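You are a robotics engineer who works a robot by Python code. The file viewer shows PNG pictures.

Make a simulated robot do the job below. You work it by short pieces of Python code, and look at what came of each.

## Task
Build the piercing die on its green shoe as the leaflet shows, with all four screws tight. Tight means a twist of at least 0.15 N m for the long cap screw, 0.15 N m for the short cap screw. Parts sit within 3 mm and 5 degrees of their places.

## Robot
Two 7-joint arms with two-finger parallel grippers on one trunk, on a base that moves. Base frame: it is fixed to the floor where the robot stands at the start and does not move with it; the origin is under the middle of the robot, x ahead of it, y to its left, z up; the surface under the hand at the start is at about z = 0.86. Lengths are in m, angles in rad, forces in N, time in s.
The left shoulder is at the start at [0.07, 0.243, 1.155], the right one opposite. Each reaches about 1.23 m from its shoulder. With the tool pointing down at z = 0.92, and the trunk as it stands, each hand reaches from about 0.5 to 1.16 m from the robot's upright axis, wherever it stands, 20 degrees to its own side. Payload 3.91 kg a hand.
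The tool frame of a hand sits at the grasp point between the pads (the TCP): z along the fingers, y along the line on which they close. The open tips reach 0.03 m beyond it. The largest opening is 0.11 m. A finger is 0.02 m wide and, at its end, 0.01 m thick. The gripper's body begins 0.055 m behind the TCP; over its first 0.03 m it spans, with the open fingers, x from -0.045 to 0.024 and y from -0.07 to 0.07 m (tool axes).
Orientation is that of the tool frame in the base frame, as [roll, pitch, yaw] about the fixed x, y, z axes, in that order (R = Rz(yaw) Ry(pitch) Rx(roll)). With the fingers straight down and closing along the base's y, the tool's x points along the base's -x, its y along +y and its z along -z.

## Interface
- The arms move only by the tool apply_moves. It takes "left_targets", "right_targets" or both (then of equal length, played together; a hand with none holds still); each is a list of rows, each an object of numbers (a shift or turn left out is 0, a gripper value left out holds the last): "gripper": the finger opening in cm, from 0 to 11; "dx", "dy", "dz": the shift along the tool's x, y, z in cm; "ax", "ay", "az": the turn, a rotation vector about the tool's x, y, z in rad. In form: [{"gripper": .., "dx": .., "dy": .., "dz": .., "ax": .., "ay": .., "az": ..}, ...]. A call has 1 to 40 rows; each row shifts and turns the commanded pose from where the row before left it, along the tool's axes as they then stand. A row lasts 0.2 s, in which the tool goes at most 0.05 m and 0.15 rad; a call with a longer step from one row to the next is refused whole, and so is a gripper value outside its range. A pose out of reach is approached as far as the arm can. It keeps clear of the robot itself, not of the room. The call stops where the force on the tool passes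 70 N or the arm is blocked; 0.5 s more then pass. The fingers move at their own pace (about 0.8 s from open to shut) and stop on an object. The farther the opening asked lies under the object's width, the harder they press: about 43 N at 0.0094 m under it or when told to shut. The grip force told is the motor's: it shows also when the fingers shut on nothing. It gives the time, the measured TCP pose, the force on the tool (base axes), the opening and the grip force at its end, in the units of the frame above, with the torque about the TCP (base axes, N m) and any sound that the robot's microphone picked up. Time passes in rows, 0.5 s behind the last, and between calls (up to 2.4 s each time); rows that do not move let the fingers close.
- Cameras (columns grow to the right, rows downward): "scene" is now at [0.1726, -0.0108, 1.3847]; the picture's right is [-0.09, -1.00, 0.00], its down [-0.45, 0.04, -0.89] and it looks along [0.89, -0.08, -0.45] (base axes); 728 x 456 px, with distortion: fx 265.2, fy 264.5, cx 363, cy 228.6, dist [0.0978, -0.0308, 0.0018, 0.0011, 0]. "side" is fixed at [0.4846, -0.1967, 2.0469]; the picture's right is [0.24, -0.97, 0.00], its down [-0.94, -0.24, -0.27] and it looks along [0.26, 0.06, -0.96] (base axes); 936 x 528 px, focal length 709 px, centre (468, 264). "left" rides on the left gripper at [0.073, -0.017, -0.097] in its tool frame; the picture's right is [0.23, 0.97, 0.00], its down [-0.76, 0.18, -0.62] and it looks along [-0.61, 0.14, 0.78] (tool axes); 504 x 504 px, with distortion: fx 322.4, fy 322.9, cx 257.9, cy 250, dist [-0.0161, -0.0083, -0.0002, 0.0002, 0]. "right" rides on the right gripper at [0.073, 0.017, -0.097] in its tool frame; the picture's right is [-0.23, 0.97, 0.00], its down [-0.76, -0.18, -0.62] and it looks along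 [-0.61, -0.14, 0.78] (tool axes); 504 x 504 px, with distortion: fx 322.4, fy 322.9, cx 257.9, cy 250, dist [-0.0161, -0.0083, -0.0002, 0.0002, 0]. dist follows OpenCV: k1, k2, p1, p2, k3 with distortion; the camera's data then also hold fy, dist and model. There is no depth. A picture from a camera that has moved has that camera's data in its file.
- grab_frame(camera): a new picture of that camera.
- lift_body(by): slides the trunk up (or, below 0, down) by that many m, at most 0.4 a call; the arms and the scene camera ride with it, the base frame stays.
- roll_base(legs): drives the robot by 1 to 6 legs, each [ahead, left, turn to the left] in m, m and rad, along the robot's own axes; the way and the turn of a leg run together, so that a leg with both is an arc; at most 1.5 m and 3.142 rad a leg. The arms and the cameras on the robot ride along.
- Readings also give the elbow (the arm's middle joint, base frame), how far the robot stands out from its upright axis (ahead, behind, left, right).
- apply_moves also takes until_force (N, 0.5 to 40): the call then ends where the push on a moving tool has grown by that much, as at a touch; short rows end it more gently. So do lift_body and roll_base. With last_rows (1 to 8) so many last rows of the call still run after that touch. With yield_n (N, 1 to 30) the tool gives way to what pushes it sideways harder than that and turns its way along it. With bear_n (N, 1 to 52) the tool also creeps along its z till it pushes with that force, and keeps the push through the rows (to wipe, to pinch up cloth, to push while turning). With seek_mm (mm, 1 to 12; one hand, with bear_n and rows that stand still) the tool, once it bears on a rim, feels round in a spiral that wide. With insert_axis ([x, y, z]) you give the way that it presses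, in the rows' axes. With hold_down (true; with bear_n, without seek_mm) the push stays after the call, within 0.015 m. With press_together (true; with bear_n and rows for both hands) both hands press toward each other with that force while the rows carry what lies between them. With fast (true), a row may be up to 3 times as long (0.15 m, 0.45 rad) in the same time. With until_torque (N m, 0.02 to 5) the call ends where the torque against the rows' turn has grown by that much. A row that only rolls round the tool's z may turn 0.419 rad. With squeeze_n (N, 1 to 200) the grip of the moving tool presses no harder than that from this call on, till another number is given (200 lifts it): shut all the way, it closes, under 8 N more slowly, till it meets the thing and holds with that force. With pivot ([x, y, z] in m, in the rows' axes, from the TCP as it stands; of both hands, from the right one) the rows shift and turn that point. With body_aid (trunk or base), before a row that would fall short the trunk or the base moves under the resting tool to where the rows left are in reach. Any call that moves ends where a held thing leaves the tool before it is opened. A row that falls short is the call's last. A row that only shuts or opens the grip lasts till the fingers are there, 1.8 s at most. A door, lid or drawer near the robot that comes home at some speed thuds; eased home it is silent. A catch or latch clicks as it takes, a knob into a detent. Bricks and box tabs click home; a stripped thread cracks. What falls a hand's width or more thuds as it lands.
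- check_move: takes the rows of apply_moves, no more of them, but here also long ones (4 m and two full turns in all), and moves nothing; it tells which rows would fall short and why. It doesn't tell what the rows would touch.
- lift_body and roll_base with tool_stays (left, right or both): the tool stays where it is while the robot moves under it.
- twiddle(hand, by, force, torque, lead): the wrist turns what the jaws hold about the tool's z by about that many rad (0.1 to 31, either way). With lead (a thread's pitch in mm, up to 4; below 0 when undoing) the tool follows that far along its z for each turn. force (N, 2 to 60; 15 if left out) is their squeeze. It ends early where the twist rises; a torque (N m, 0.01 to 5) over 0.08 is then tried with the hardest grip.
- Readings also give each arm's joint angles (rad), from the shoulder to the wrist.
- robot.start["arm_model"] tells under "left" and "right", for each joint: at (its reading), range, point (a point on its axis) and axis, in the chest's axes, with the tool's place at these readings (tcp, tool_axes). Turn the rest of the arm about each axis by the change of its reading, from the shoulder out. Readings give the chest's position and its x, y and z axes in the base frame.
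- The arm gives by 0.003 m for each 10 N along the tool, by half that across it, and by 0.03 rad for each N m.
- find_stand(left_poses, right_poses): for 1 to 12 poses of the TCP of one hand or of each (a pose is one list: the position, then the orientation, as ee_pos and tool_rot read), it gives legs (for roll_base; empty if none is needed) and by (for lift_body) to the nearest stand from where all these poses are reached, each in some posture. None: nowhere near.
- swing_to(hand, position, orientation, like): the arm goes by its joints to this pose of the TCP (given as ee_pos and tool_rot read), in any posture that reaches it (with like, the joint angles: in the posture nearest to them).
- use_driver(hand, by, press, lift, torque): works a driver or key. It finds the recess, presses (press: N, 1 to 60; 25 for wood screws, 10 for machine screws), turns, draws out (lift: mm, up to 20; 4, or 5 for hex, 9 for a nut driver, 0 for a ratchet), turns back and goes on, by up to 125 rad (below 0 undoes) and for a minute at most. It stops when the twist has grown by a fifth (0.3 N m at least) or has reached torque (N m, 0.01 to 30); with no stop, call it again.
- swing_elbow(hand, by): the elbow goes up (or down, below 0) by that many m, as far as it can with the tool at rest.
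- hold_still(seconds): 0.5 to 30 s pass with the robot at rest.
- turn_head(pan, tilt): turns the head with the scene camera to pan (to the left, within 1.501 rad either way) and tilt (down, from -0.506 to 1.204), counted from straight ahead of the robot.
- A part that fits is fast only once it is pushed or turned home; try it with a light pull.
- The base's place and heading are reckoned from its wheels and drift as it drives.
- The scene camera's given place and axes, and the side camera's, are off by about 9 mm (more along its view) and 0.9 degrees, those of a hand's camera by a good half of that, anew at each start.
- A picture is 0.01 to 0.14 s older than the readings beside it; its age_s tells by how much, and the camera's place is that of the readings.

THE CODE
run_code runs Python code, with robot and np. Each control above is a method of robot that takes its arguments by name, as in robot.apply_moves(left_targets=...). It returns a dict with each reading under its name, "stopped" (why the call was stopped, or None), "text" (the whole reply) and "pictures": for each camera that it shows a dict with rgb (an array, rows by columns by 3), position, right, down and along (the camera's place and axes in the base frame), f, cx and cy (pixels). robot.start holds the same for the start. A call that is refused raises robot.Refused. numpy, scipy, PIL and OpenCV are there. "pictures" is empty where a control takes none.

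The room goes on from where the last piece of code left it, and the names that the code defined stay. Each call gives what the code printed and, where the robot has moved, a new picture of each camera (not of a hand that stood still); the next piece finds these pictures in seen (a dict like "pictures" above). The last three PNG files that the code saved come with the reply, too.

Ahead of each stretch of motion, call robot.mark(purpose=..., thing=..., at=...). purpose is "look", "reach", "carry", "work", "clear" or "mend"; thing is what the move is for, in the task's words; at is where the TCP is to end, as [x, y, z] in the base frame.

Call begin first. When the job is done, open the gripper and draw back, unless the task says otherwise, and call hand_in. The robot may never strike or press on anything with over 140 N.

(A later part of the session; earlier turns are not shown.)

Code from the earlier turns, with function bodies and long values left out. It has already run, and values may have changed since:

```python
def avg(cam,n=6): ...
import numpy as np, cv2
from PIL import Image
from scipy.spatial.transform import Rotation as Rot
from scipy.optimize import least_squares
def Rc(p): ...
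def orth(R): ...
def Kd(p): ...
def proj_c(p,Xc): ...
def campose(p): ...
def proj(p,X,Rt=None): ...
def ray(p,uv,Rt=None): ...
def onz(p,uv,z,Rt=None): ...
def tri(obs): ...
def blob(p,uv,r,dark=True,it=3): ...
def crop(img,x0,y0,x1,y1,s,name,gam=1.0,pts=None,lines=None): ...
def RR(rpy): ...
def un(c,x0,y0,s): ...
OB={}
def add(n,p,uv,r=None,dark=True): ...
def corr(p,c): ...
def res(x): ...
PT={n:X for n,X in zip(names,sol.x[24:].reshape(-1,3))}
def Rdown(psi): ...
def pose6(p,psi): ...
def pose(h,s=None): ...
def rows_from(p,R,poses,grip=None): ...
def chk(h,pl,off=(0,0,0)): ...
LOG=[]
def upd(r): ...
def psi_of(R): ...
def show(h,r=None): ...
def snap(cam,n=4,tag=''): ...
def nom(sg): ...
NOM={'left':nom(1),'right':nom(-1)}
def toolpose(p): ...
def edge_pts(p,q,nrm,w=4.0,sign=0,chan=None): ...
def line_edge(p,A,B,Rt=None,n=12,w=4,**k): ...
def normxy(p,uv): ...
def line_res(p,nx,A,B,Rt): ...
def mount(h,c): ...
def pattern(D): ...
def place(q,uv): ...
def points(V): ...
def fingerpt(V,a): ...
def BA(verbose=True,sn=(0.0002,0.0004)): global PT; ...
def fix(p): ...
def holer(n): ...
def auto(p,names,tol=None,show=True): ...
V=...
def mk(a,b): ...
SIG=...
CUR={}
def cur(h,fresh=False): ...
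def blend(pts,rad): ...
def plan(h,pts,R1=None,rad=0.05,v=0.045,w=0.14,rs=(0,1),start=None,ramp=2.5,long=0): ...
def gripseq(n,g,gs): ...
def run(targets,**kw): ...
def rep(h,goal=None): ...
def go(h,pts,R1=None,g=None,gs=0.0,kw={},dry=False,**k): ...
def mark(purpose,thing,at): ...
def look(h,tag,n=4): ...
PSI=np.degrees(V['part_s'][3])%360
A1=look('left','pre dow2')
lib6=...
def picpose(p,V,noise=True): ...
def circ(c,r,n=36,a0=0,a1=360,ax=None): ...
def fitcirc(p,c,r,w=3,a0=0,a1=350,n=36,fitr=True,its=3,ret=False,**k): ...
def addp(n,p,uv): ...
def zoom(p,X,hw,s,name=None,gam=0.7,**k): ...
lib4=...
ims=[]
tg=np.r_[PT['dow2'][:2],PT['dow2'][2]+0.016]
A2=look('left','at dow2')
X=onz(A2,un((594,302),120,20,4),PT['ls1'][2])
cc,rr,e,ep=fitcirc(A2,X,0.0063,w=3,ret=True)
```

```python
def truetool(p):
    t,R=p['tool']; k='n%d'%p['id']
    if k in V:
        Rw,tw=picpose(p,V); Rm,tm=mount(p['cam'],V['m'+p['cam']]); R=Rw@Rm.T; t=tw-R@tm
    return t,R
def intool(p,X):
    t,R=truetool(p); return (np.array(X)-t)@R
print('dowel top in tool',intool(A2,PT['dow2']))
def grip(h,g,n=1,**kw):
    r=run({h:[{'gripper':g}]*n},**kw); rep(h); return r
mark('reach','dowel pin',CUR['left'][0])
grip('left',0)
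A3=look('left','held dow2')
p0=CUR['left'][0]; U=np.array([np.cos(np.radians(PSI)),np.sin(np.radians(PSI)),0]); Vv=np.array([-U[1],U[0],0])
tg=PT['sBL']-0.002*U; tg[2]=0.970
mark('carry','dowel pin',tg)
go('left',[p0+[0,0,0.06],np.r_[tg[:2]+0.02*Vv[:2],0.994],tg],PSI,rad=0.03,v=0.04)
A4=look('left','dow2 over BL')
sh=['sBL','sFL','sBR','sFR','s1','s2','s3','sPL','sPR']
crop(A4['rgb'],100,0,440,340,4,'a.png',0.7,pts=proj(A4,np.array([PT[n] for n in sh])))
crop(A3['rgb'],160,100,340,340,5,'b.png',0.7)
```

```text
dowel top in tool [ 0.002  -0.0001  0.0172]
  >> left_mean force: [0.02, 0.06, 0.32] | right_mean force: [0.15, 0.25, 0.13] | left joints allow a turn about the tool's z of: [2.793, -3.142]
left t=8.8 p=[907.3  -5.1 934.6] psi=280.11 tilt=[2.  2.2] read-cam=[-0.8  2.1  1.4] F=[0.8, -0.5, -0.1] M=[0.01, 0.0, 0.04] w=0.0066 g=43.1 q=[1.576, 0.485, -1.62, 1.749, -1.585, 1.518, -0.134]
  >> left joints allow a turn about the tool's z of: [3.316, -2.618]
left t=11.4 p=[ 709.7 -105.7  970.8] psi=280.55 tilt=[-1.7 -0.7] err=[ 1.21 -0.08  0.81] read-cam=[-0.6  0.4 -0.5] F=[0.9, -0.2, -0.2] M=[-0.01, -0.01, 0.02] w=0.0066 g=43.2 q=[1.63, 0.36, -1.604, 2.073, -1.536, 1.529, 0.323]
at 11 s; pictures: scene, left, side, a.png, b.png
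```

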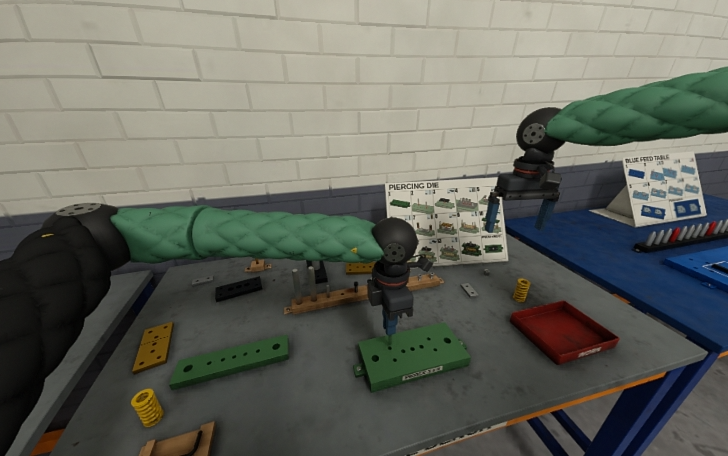

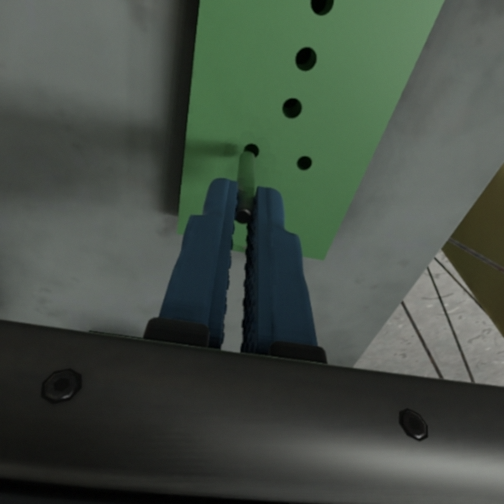

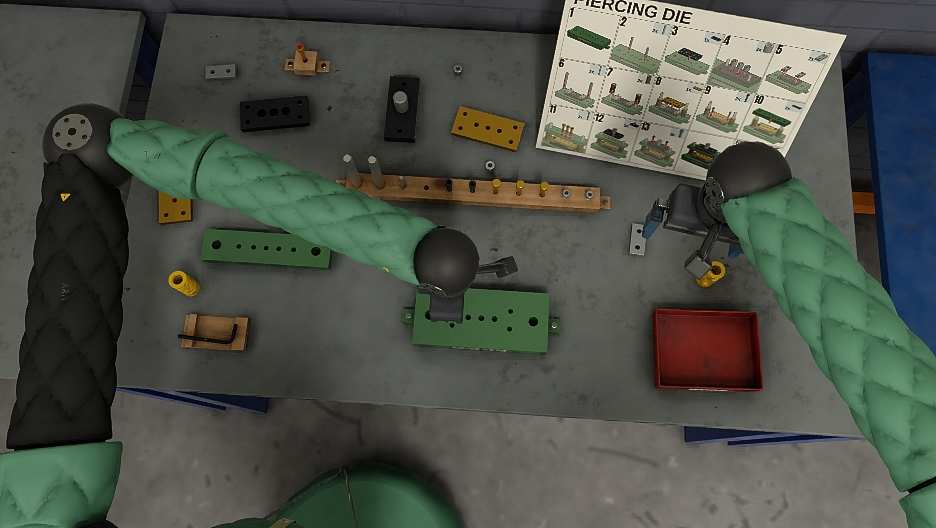

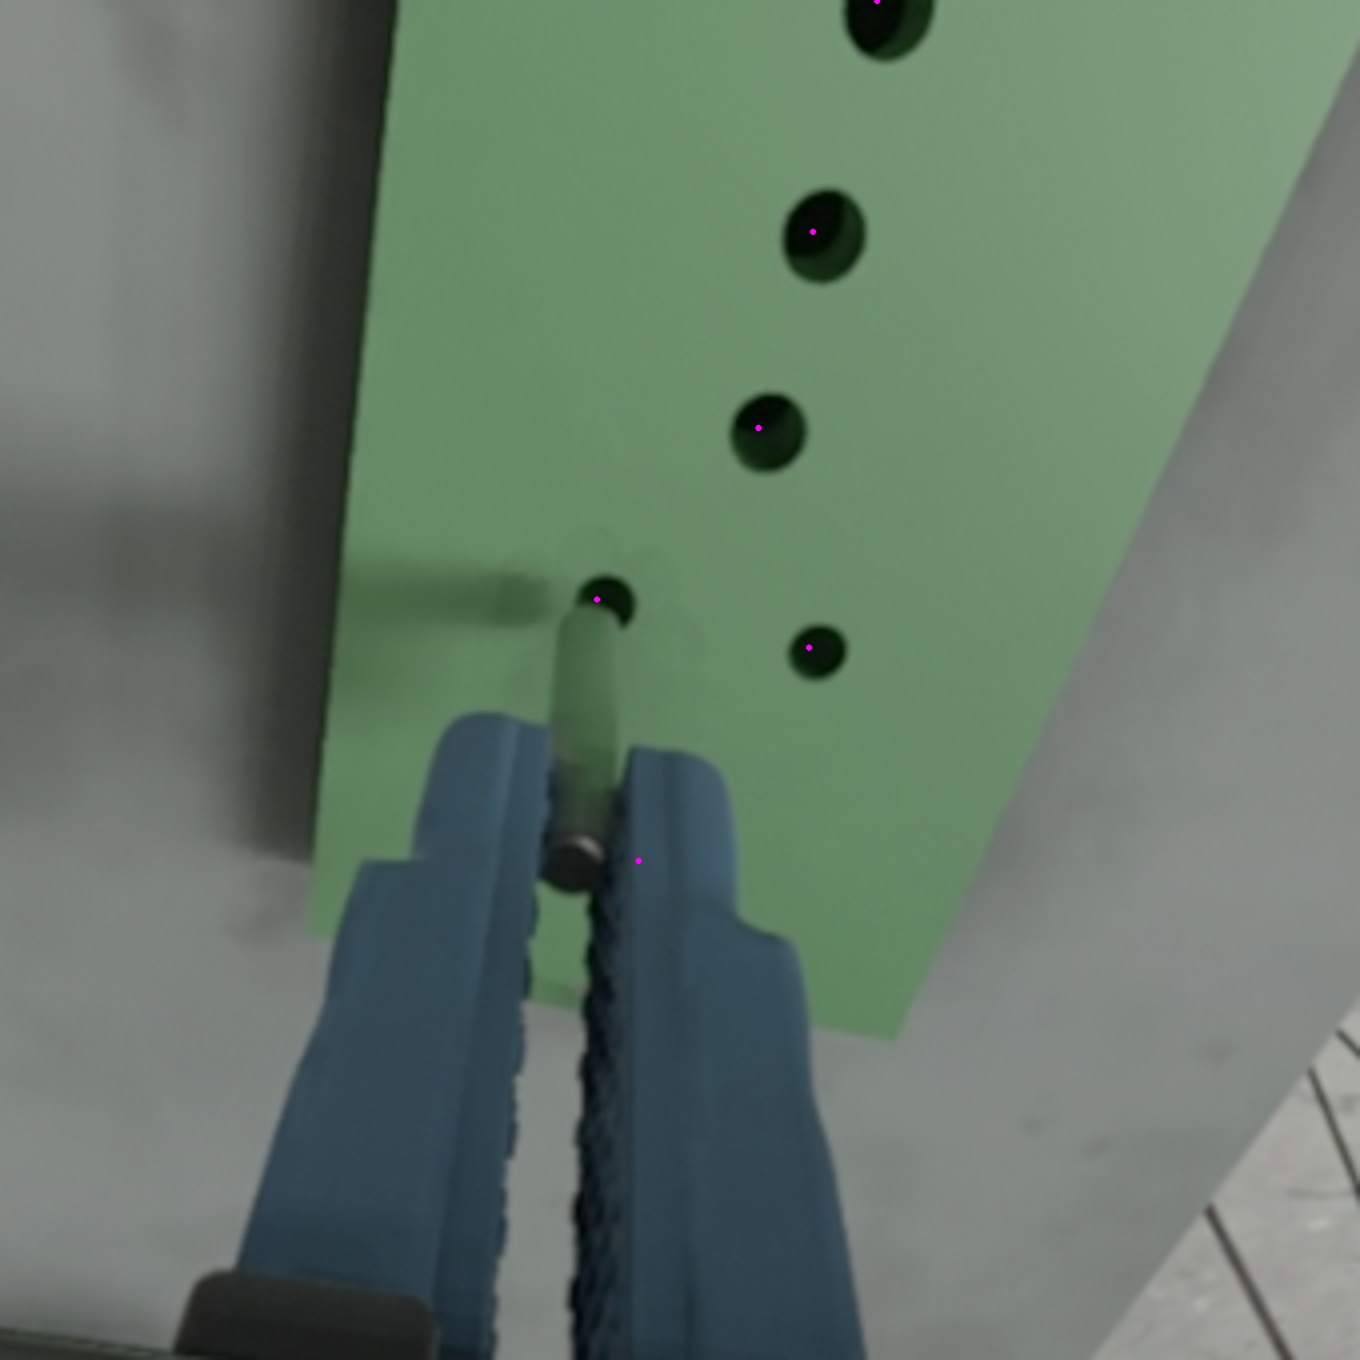

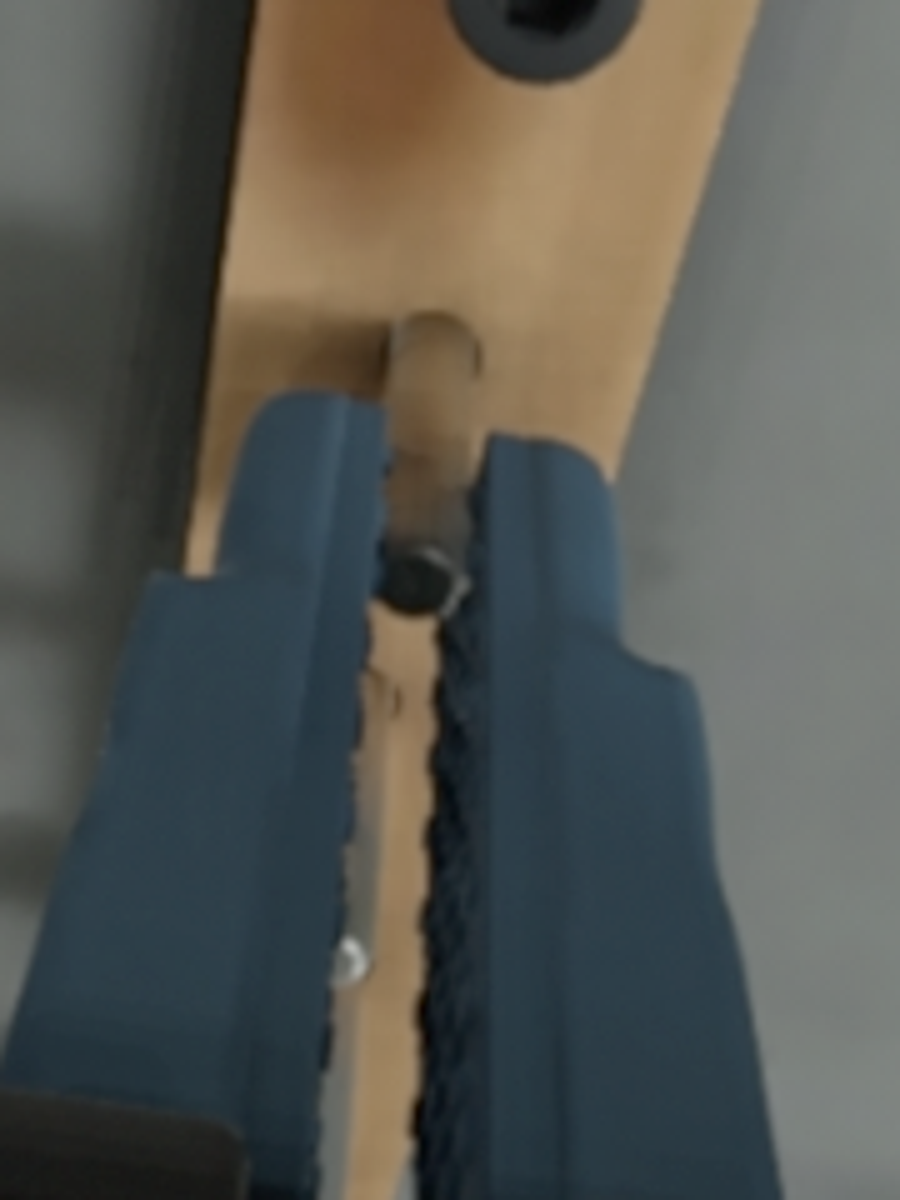

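```python
def holes(p,names,r0,w=5,pr=True,**k):
    eps=[]
    for n in names:
        c,r,e,ep=fitcirc(p,PT[n],r0,w=w,ret=True,**k); addp(n,p,proj(p,c)[0]); eps.append(ep)
        if pr: print(n,'off',np.round((c-PT[n])*1000,2),'dia %.2f'%(r*2000),'rms %.2f'%e)
    return np.vstack(eps)
ep=holes(A4,['s1','s2','sFL'],0.0045,w=5,sign=1)
PT0=dict(PT)
sh_=onz(A4,OB['sFL'][-1][1],PT['sFL'][2])-PT['sFL']
c,r,e,ep2=fitcirc(A4,PT['sBL']+sh_,0.0042,w=2.5,a0=PSI-110,a1=PSI+60,ret=True,sign=1); print('BL',c-PT['sBL'],r,e)
SN=(0.0008,0.0012)
BA(1,sn=SN)
print('hole in tool',intool(A4,PT['sBL']), 'true tool',truetool(A4)[0])
def toolproj(p,X): return proj(p,np.atleast_2d(X),mount(p['cam'],V['m'+p['cam']]))
def toolray(p,uv): return ray(p,uv,mount(p['cam'],V['m'+p['cam']]))
def tool_on(p,uv,ax,val):
    t,v=toolray(p,uv); v=v[0]; return t+v*(val-t[ax])/v[ax]
def cyl_lines(p,A,B,r,Rt):
    A=np.array(A,float);B=np.array(B,float); d=(B-A)/np.linalg.norm(B-A); c=Rt[1]-A; c=c-d*(c@d); D=np.linalg.norm(c); c/=D; n=np.cross(d,c)
    return [(A+r*(c*r/D+s*n*np.sqrt(1-(r/D)**2)),B+r*(c*r/D+s*n*np.sqrt(1-(r/D)**2))) for s in(1,-1)]
Mt=mount('left',V['mleft'])
ls=[toolproj(A4,np.array(l)) for l in cyl_lines(A4,[0.002,0,0.0175],[0.002,0,0.0675],0.004,Mt)]
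ls+=[toolproj(A4,circ([0.002,0,z],0.004)) for z in(0.0185,0.0675)]+[proj(A4,circ(PT['sBL'],0.0042))]
a=crop(A4['rgb'],215,130,275,235,12,None,0.7,lines=ls); b=crop(A4['rgb'],215,130,275,235,12,None,0.7)
Image.fromarray(np.hstack([a,b])).save('a.png')
C2=fix(snap('scene',6,'dow2 over BL'))
t,R=truetool(A4)
zoom(C2,PT['sBL']+[0,0,0.03],(30,30),16,'b.png',pts=proj(C2,np.array([t+R@np.array([0.002,0,z]) for z in(0.03,0.0675)]+[PT['sBL'],PT['sFL']])));
```

```text
s1 off [-1.44  0.1   0.  ] dia 9.51 rms 0.03
s2 off [-1.45 -0.01  0.  ] dia 9.58 rms 0.03
sFL off [-1.46  0.2   0.  ] dia 8.00 rms 0.02
BL [-0.0014  0.0003  0.    ] 0.004047251549493999 0.018576157234804516
pic 4 side None 55 rms 0.08 [] [0.]
pic 5 scene None 25 rms 0.11 [] [-0.06 -0.    0.19 -0.06 -0.14 -0.06]
pic 2 scene roll 32 rms 0.13 [] [ 0.03  0.02 -0.14  0.08  0.14 -0.06]
pic 7 right None 10 rms 0.17 [] [-0.06 -0.58  0.23 -0.59 -0.07 -0.09]
pic 11 left dow2 over BL 3 rms 0.04 [] [ 0.7   0.06 -0.12  0.03 -0.24  0.08]
pic 6 left None 28 rms 0.15 [('post1', [-0.9, -0.1])] [-0.    0.56  0.3   0.56 -0.29  0.34]
pic 1 right roll 7 rms 0.13 [] [-0.31  0.06 -0.38 -0.    0.42  0.2 ]
pic 0 left roll 17 rms 0.11 [] [ 0.01  0.01  0.1  -0.11  0.22 -0.33]
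pic 8 left pre dow2 4 rms 0.13 [] [-0.33 -1.17  0.35 -0.02 -0.01  0.19]
pic 9 left at dow2 4 rms 0.09 [] [ 0.2   0.9  -0.54 -0.15  0.08 -0.07]
mleft [ 6.46 -1.4  14.98  2.7  -1.67  2.49] +- [0.31 0.37 0.71 1.94 2.09 1.19]
mright [ 0.02 -1.26 -1.89  4.46  6.78  4.22] +- [0.43 0.55 0.79 3.44 2.75 1.53]
mside [-0.35  8.06 -7.36  1.93 -5.13 -0.05] +- [2.28 2.46 1.43 2.01 1.85 1.49]
mscene [ -0.98  -1.44 -26.95  -0.27   4.23   3.39] +- [1.59 2.2  1.15 2.82 2.05 1.82]
odo [-3.43 -0.35  2.03] +- [0.75 1.17 1.17]
fing [-0.24 -6.93  0.08 -0.   -0.39] +- [0.1  3.55 0.26 0.4  2.65]
dim [48. 15. 22. 87.] +- [0.02 0.02 0.02 0.02]
part_s [  702.13  -157.56   885.73 -1390.49] +- [0.56 0.56 1.02 2.07]
part_t [  733.26   234.83   874.99 -1390.8 ] +- [0.61 0.58 0.93 2.16]
part_k [1051.11   78.89  874.88  186.84] +- [0.52 0.72 1.13 3.92]
part_gL [ 1044.66   433.21   865.   -1247.82] +- [ 1.    0.94  1.43 13.03]
part_gR [ 909.79 -389.55  865.86   85.76] +- [0.94 0.68 1.81 8.7 ]
part_d [  986.32   306.16   870.53 -1220.6 ] +- [0.69 0.71 1.09 2.84]
part_c [800.56 432.68 866.55 366.06] +- [0.82 0.67 1.07 2.57]
part_p [ 1053.     -83.25   866.68 -1614.29] +- [0.8  0.67 1.56 3.61]
oright [ 0.6  -0.81  2.15] +- [0.86 0.8  1.27]
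hole in tool [0.0016 0.0023 0.085 ] true tool [ 0.7104 -0.1056  0.9707]
b.png origin 359 308 scale 16
at 11 s; pictures: a.png, b.png
```

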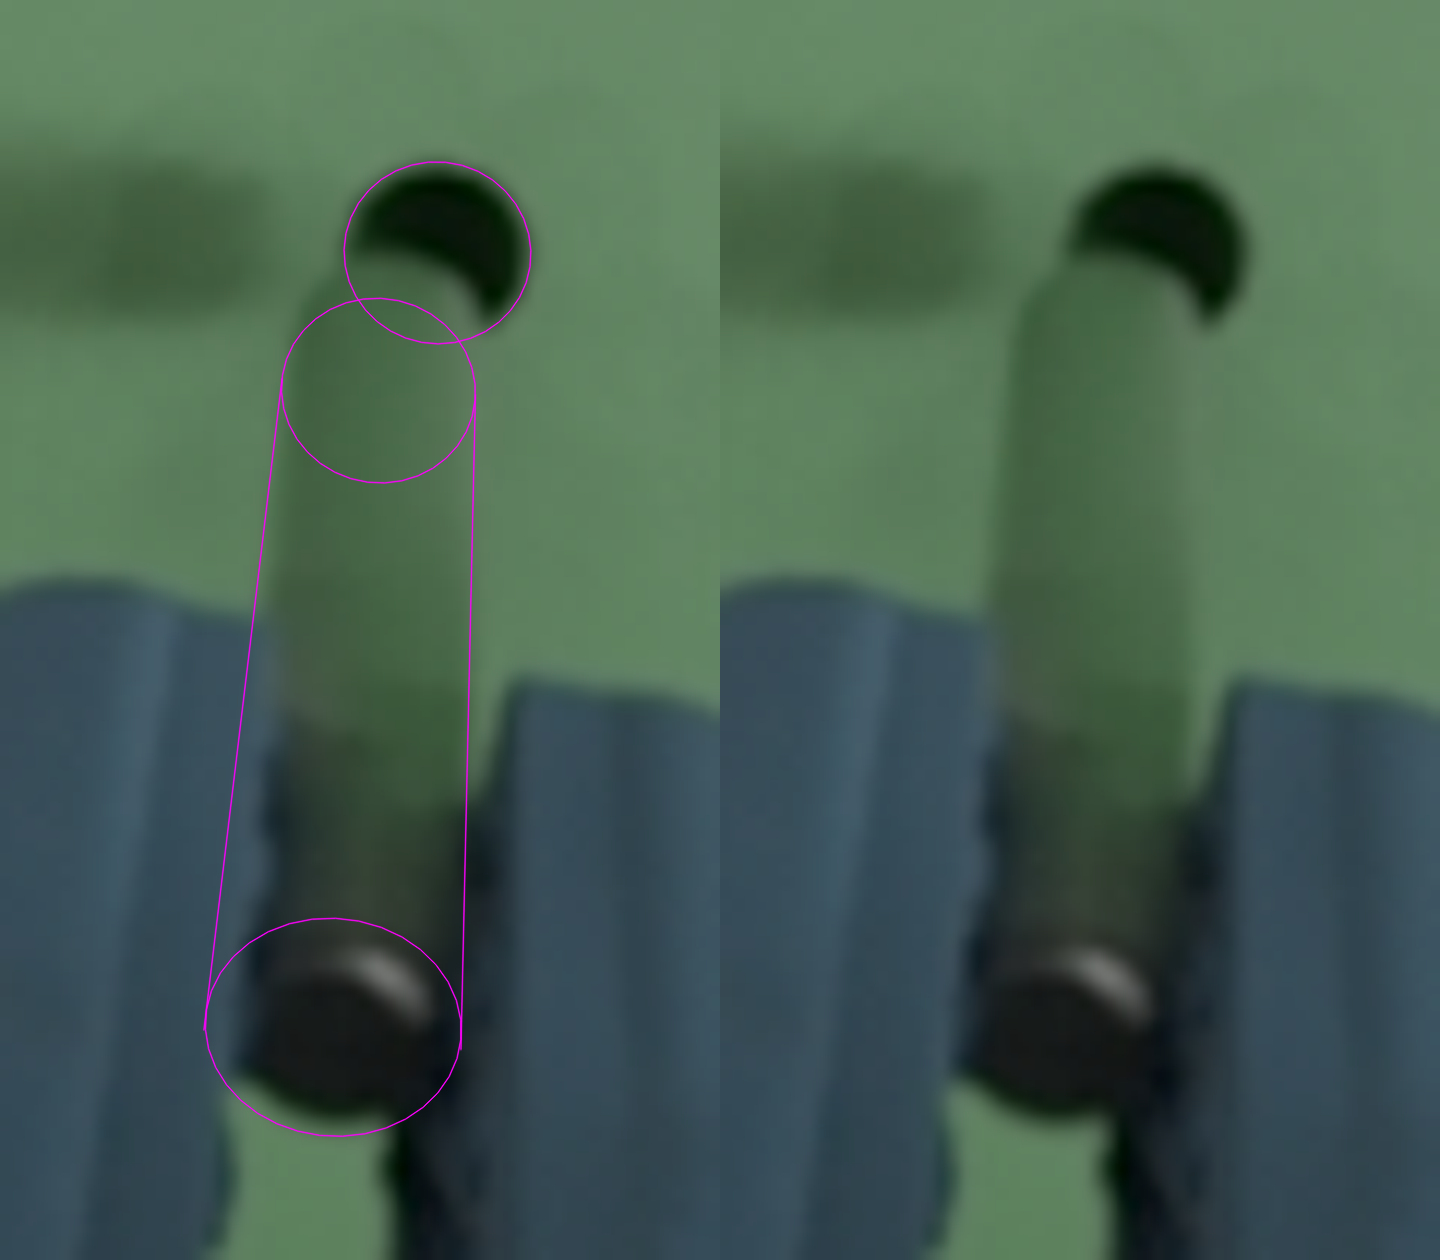

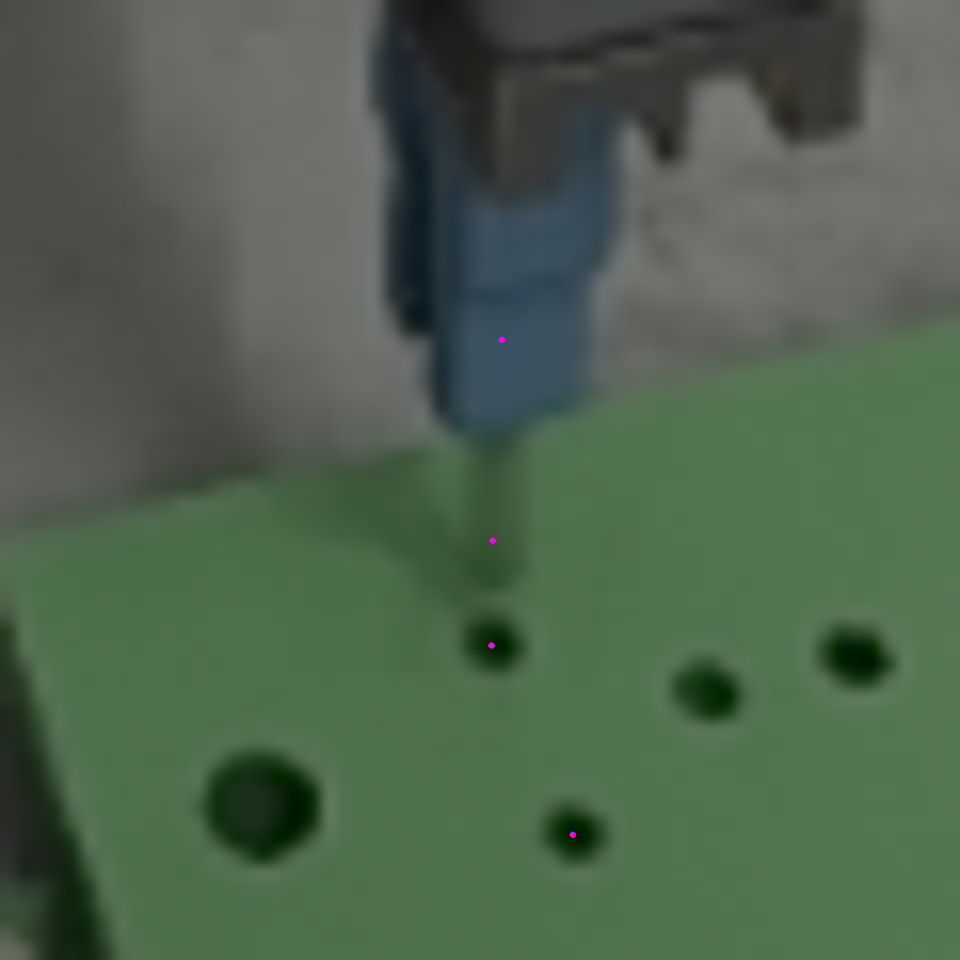

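```python
def rel(h,d,n=2,a=(0,0,0),g=None,pad=0,**kw):
    """d: shift in tool axes (m)"""
    rows=[dict(dx=d[0]*100/n,dy=d[1]*100/n,dz=d[2]*100/n,ax=a[0]/n,ay=a[1]/n,az=a[2]/n) for i in range(n)]+[{'dz':0.0}]*pad
    if g is not None: rows[0]=dict(rows[0],gripper=g)
    p0,R0=CUR[h]; r=run({h:[{k:float(v) for k,v in w.items()} for w in rows]},**kw); rep(h,p0+R0@np.array(d)); return r
def locate(p,names,r0,w=5,pr=True,**k):
    """fit only this picture's pose shift to the holes"""
    ep=holes(p,names,r0,w,pr=False,**k); return refit(p,pr)
def refit(p,pr=True,sn=(0.001,0.0012)):
    ns=[n for n in OB if n in PT and any(a is p for a,u in OB[n])]; uv=np.array([[u for a,u in OB[n] if a is p][0] for n in ns]); X=np.array([PT[n] for n in ns]); key='n%d'%p['id']
    sg=np.array([SIG.get(n,0.25) for n in ns])[:,None]
    def f(x):
        V[key]=x; return np.r_[((proj(p,X,picpose(p,V))-uv)/sg).ravel(),x[:3]/sn[0],x[3:]/sn[1]]
    s=least_squares(f,np.zeros(6),x_scale=1e-3); V[key]=s.x; p['Rt']=picpose(p,V)
    if pr: print('pic',p['id'],'shift',np.round(s.x*1000,2),'res',dict(zip(ns,np.round(proj(p,X)-uv,1).tolist())))
mark('carry','dowel pin',PT['sBL']+[0,0,0.076])
rel('left',[-0.0004,0.0022,0.0085],2)
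A5=look('left','dow2 close')
locate(A5,['s1','s2','sFL'],0.0045,sign=1)
print('hole in tool',intool(A5,PT['sBL']))
ls=[toolproj(A5,np.array(l)) for l in cyl_lines(A5,[0.002,0,0.0175],[0.002,0,0.073],0.00375,Mt)]
ls+=[toolproj(A5,circ([0.002,0,z],0.00375)) for z in(0.0185,0.073)]+[proj(A5,circ(PT['sBL'],0.00405))]
a=crop(A5['rgb'],215,130,275,235,12,None,0.7,lines=ls); b=crop(A5['rgb'],215,130,275,235,12,None,0.7)
Image.fromarray(np.hstack([a,b])).save('a.png')
```

```text
>> left joints allow a turn about the tool's z of: [3.316, -2.618]
left t=12.1 p=[ 708.3 -105.   962. ] psi=280.55 tilt=[-1.5 -0.3] err=[ 0.87  0.75 -0.29] read-cam=[-0.2 -0.1  0.2] F=[0.2, 0.1, -0.2] M=[-0.03, 0.0, -0.02] w=0.0066 g=42.3 q=[1.62, 0.358, -1.613, 2.077, -1.55, 1.524, 0.328]
pic 13 shift [-0.22 -0.73  0.09 -0.14  0.07  0.14] res {'sFL': [0.0, 0.0], 's1': [0.0, -0.0], 's2': [-0.0, -0.0]}
hole in tool [ 0.0019 -0.      0.0764]
at 12 s; pictures: scene, left, side, a.png
```

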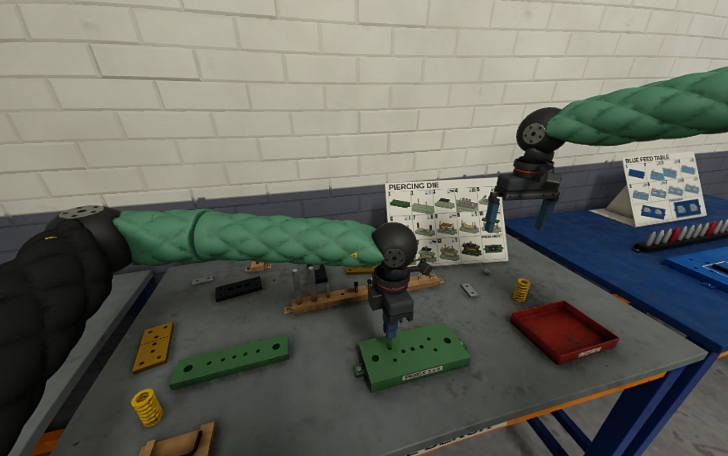

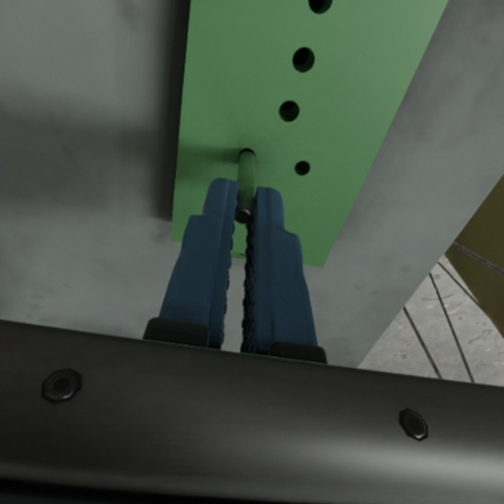

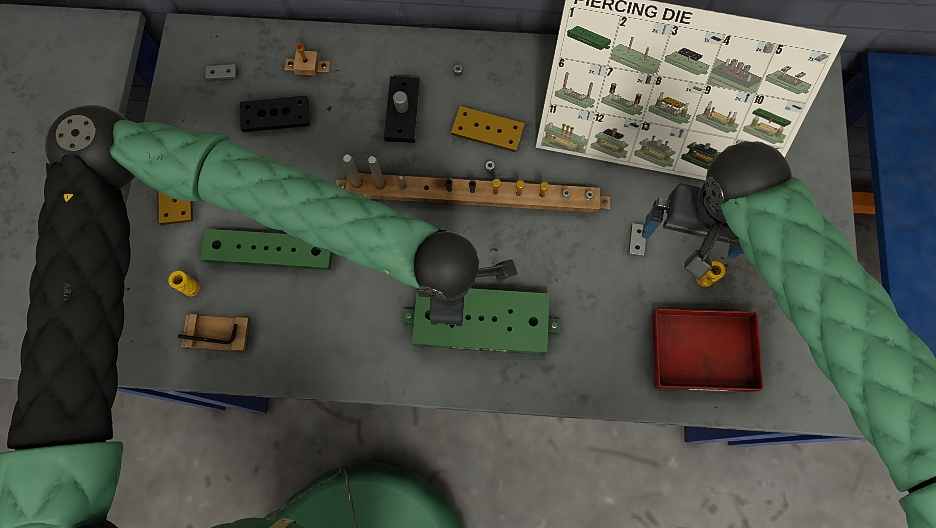

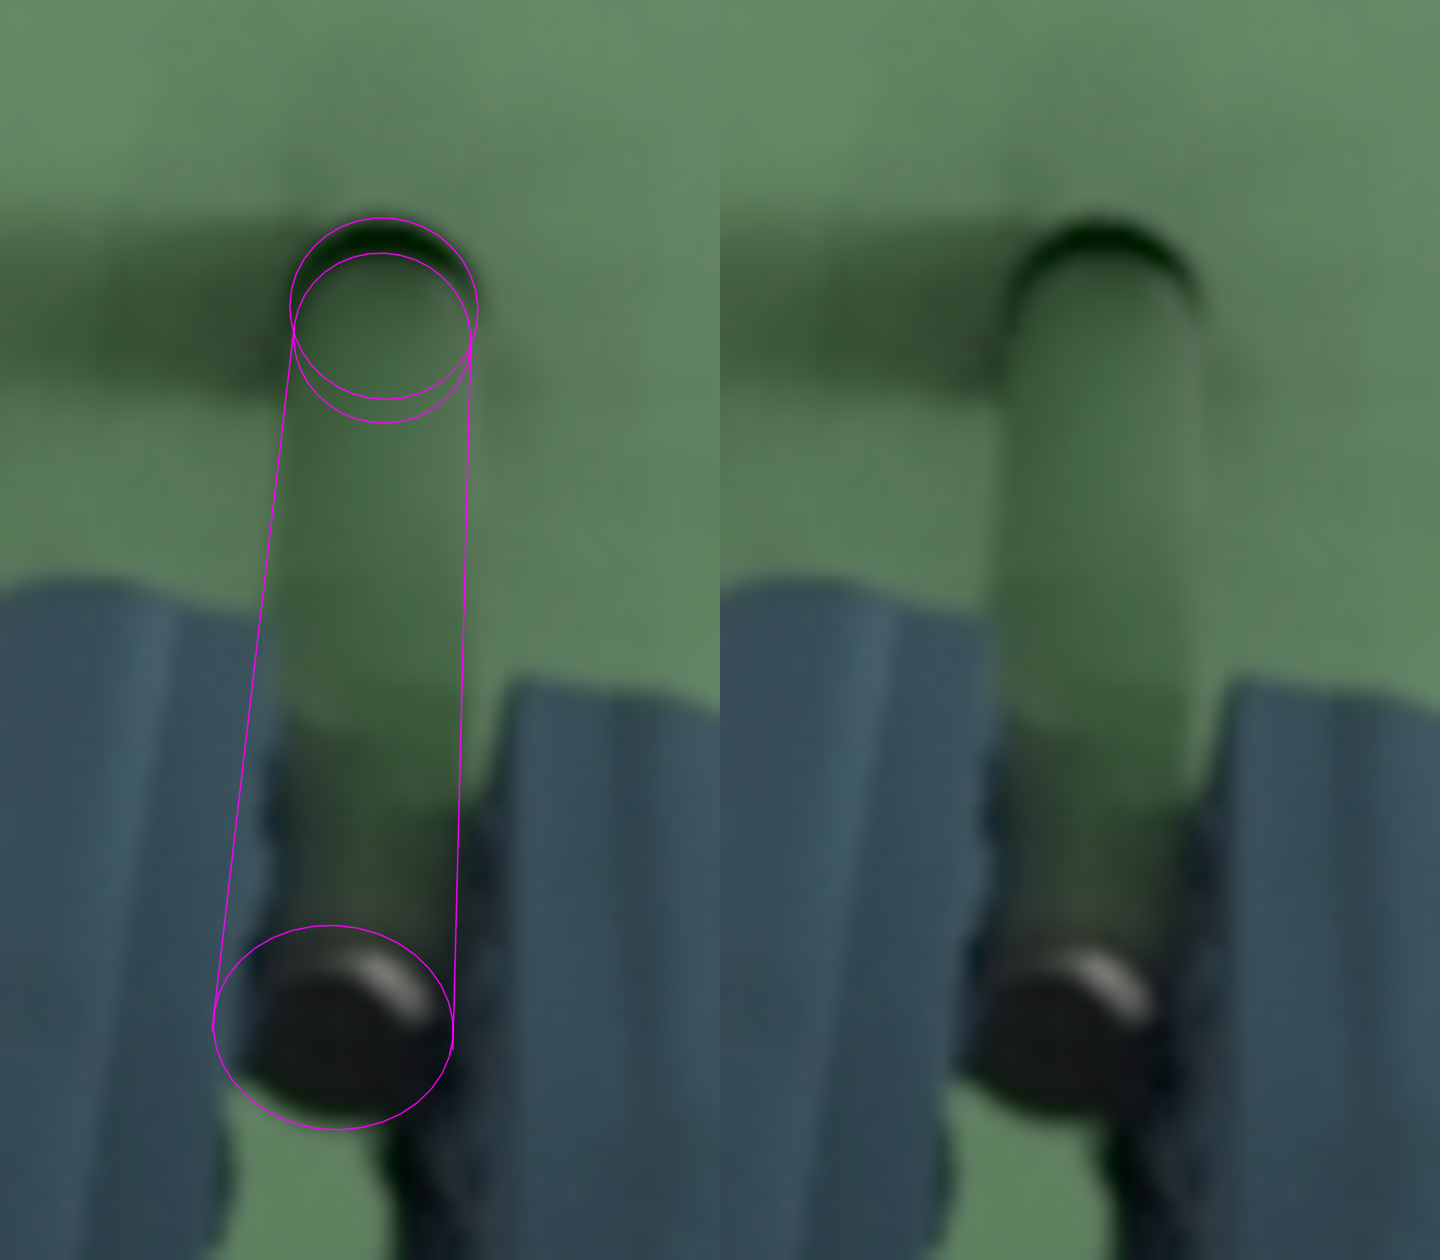

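```python
mark('work','dowel pin',PT['sBL']+[0,0,0.05])
r=rel('left',[0,0,0.033],7,until_force=12)
A6=look('left','dow2 in'); locate(A6,['s1','s2','sFL'],0.0045,sign=1); print('hole in tool',intool(A6,PT['sBL']))
crop(A6['rgb'],170,90,350,270,6,'a.png',0.7);
```

```text
>> left joints allow a turn about the tool's z of: [3.316, -2.618] | stopped in row 7 (left hand): the force on the tool changed by as much as was asked; the commanded pose now lies on the row's line, as far along as the tool got
left t=14.2 p=[ 708.4 -105.6  937.6] psi=280.55 tilt=[-4.  -2.9] err=[ 0.21 -0.63  8.6 ] read-cam=[-2.   0.8  1.6] F=[0.4, -1.1, 2.7] M=[-0.07, -0.01, 0.0] w=0.0066 g=42.9 q=[1.593, 0.358, -1.632, 2.075, -1.585, 1.508, 0.328]
pic 14 shift [-0.08  0.02  1.23  0.17  0.14  0.19] res {'sFL': [0.1, 0.1], 's1': [0.0, -0.0], 's2': [-0.1, -0.1]}
hole in tool [0.0019 0.0002 0.0531]
at 14 s; pictures: scene, left, side, a.png
```

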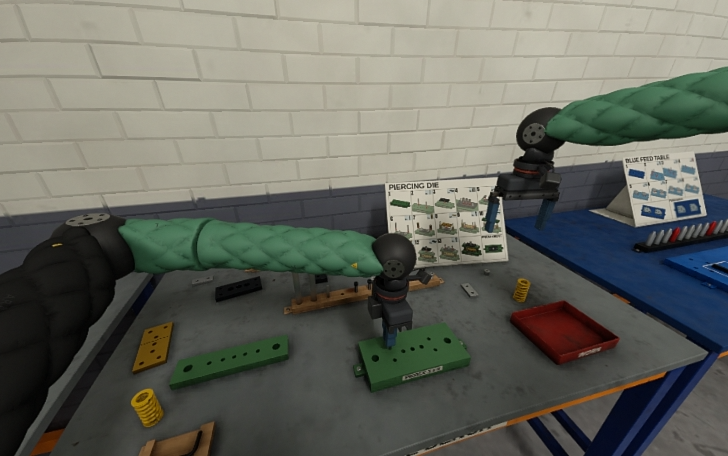

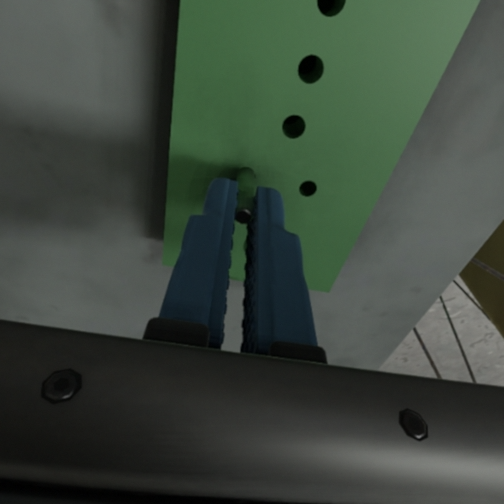

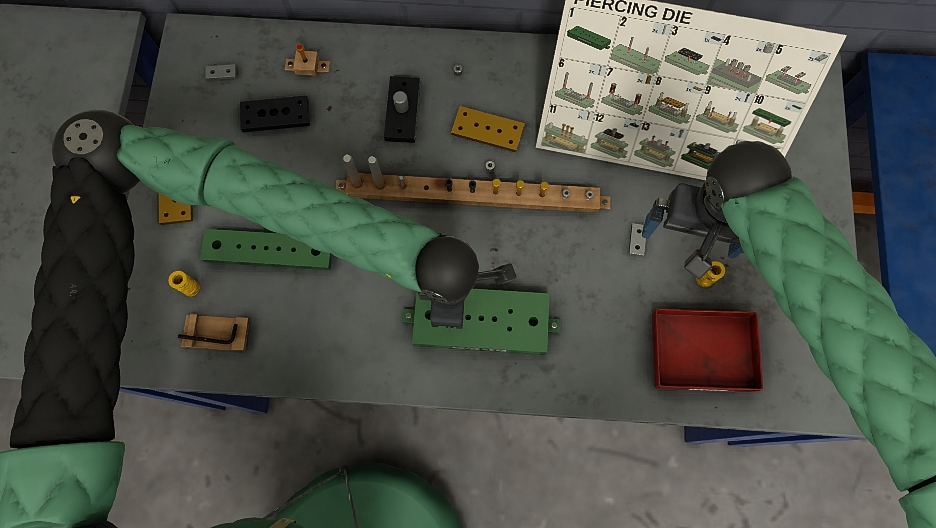

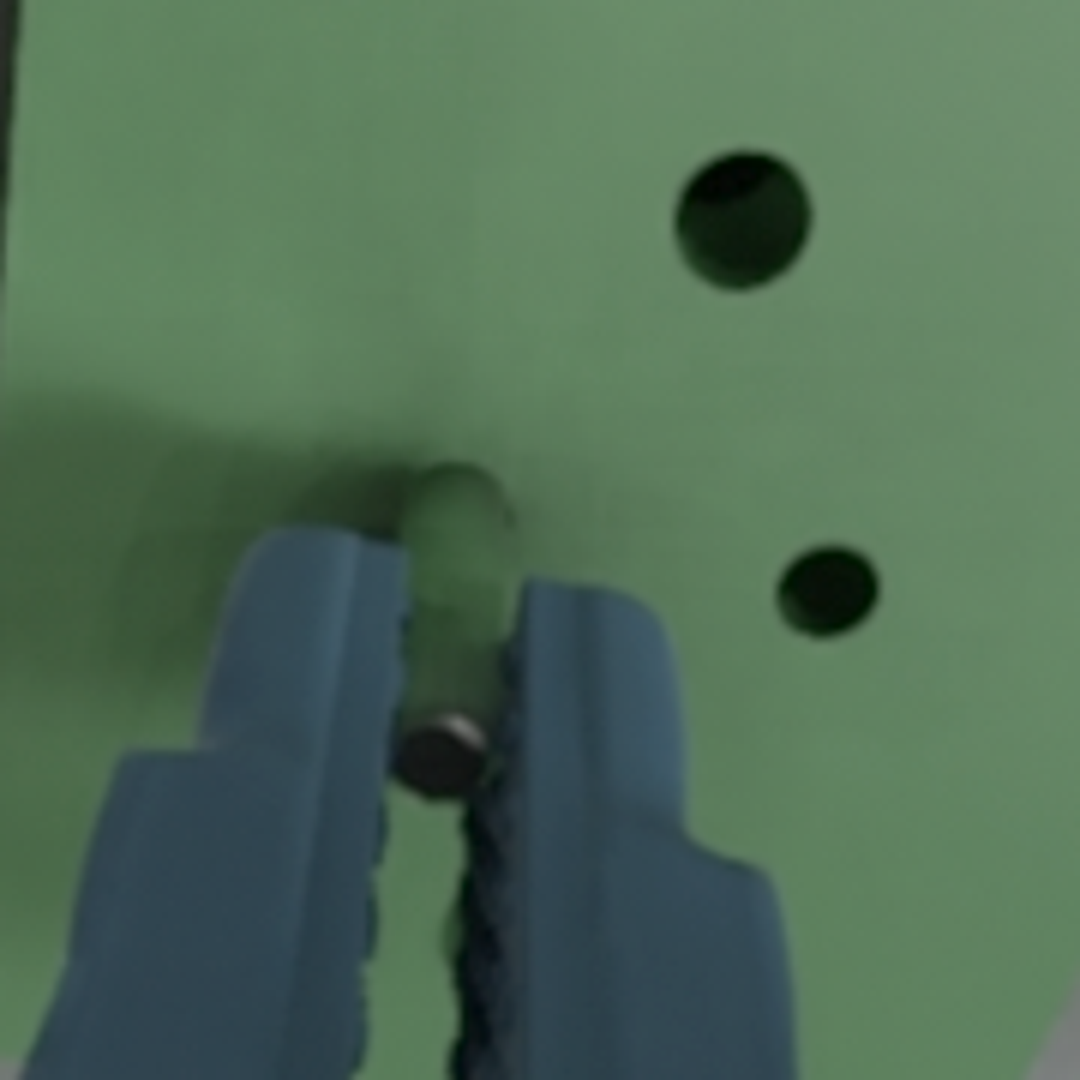

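```python
r=rel('left',[0,0,0.012],4,until_force=24)
A7=look('left','dow2 pressed'); locate(A7,['s1','s2','sFL'],0.0045,sign=1); print('hole in tool',intool(A7,PT['sBL']))
a=crop(A6['rgb'],215,150,275,235,10,None,0.7); b=crop(A7['rgb'],215,150,275,235,10,None,0.7)
Image.fromarray(np.hstack([a,b])).save('a.png')
```

```text
>> left joints allow a turn about the tool's z of: [3.316, -2.618]
left t=15.3 p=[ 708.3 -105.7  932.8] psi=280.43 tilt=[-0.4 -5.6] err=[-0.06 -0.07  7.2 ] read-cam=[-1.   0.4  2.2] F=[-2.3, 0.7, 22.9] M=[-0.06, 0.12, -0.02] w=0.0067 g=42.5 q=[1.587, 0.356, -1.637, 2.072, -1.595, 1.503, 0.326]
pic 15 shift [ 0.15 -0.65  1.54  0.09  0.13  0.29] res {'sFL': [0.1, 0.2], 's1': [0.0, -0.0], 's2': [-0.1, -0.1]}
hole in tool [0.001  0.0003 0.0486]
at 15 s; pictures: scene, left, side, a.png
```

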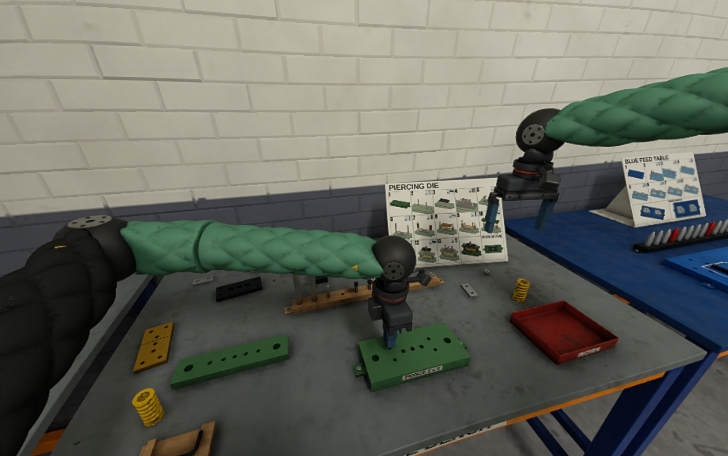

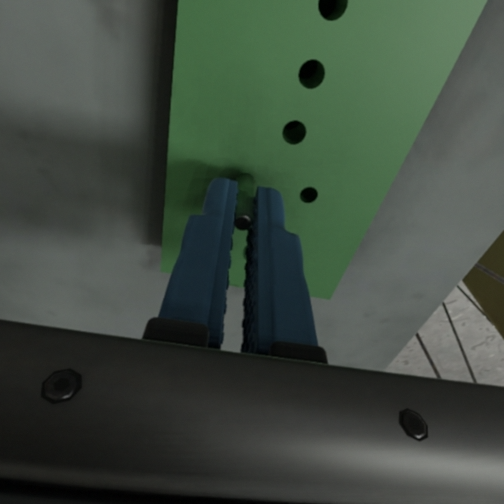

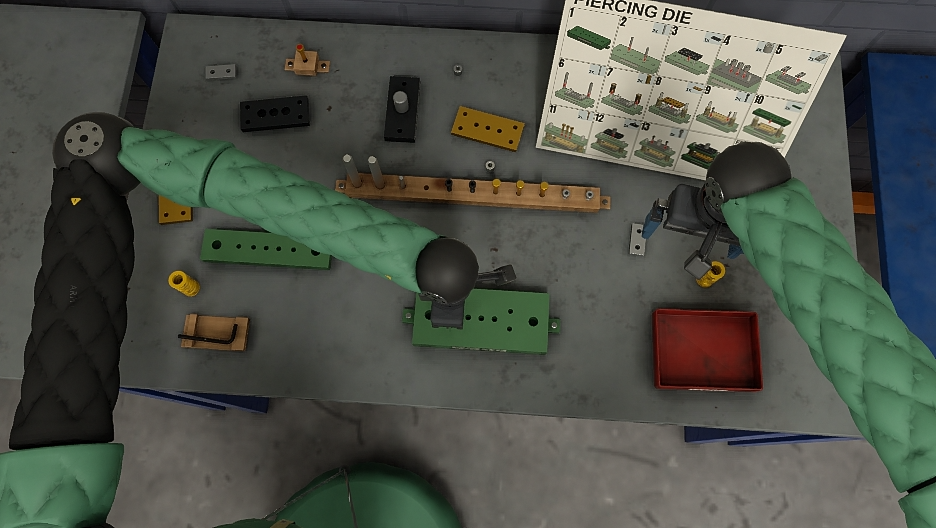

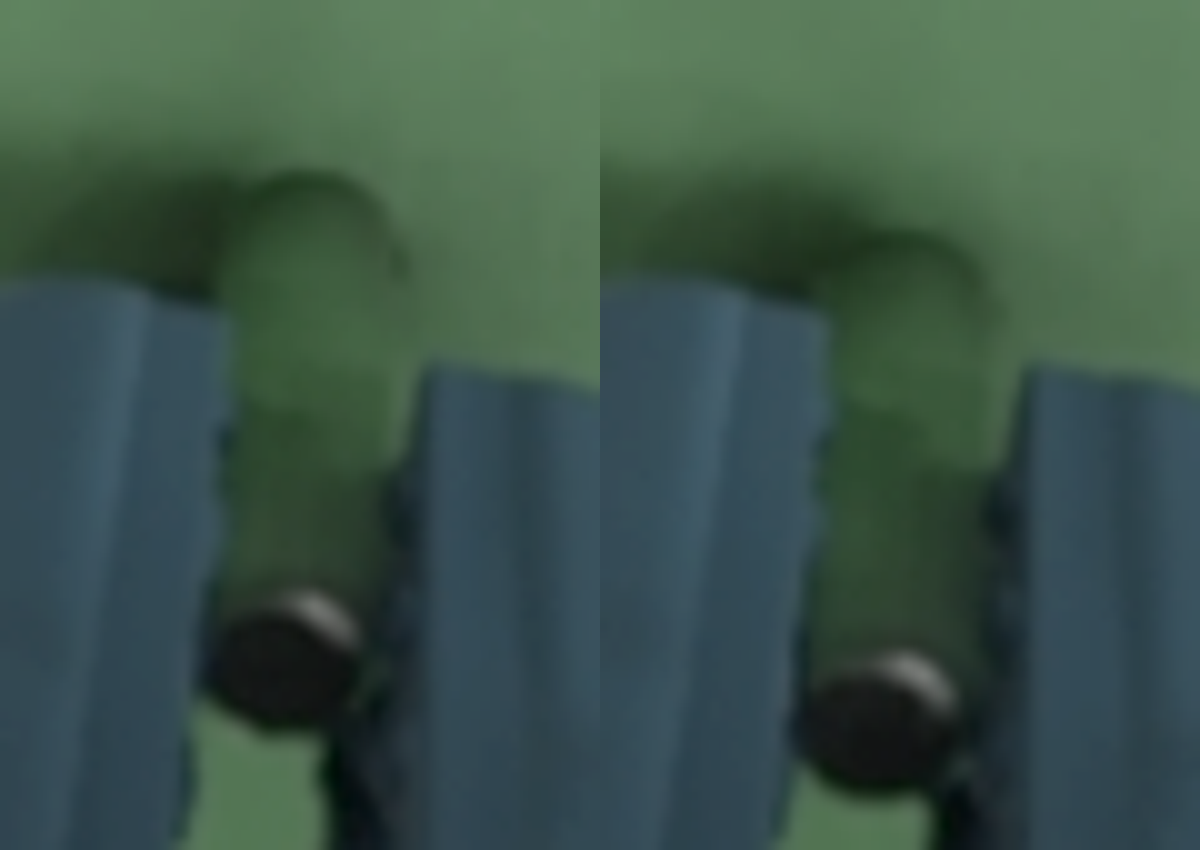

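```python
def on_axis(p,uv,xy):
    t,v=ray(p,uv); v=v[0]; s=((np.array(xy[:2])-t[:2])@v[:2])/(v[:2]@v[:2]); X=t+s*v; return X
for p,c in ((A6,(287,668)),(A7,(880-600,733))):
    X=on_axis(p,un(c,215,150,10),PT['sBL']); print(X-PT['sBL'])
print(LOG[-1]['text'])
```

```text
[-0.     -0.      0.0352]
[-0.     -0.      0.0339]
t: 15.3
left_ee_pos: [0.7073, -0.1053, 0.935]
left_tool_rot: [3.139, -0.008, -1.388]
left_contact_force: [-2.3, 0.7, 22.9]
left_moment: [-0.06, 0.12, -0.02]
left_gripper_width: 0.0067
left_grip_force: 42.5
left_joint angles: [1.587, 0.356, -1.637, 2.072, -1.595, 1.503, 0.326]
left_elbow: [0.7337, 0.3961, 1.1615]
right_ee_pos: [0.8357, -0.4207, 1.1354]
right_tool_rot: [-3.141, -0.002, -3.138]
right_contact_force: [0.0, 0.1, -0.5]
right_moment: [0.02, -0.02, -0.01]
right_gripper_width: 0.11
right_grip_force: 0.1
right_joint angles: [-0.48, 2.225, 0.482, 1.916, 2.087, -1.302, 0.586]
right_elbow: [0.4007, -0.6638, 1.4448]
left joints allow a turn about the tool's z of: [3.316, -2.618]
trunk travel left (down, up): [-0.6, 0.34]
robot x, y, heading: [0.1442, -0.0037, 0.001]
stands out: [0.753, 0.27, 0.465, 0.765]
chest position: [0.1529, -0.0027, 1.1541]
chest axes: [[1.0, 0.0019, -0.0073], [-0.0019, 1.0, 0.0027], [0.0073, -0.0027, 1.0]]
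head pan, tilt: [-0.091, 0.457]
at 15 s; pictures: none, as the robot has not moved
```

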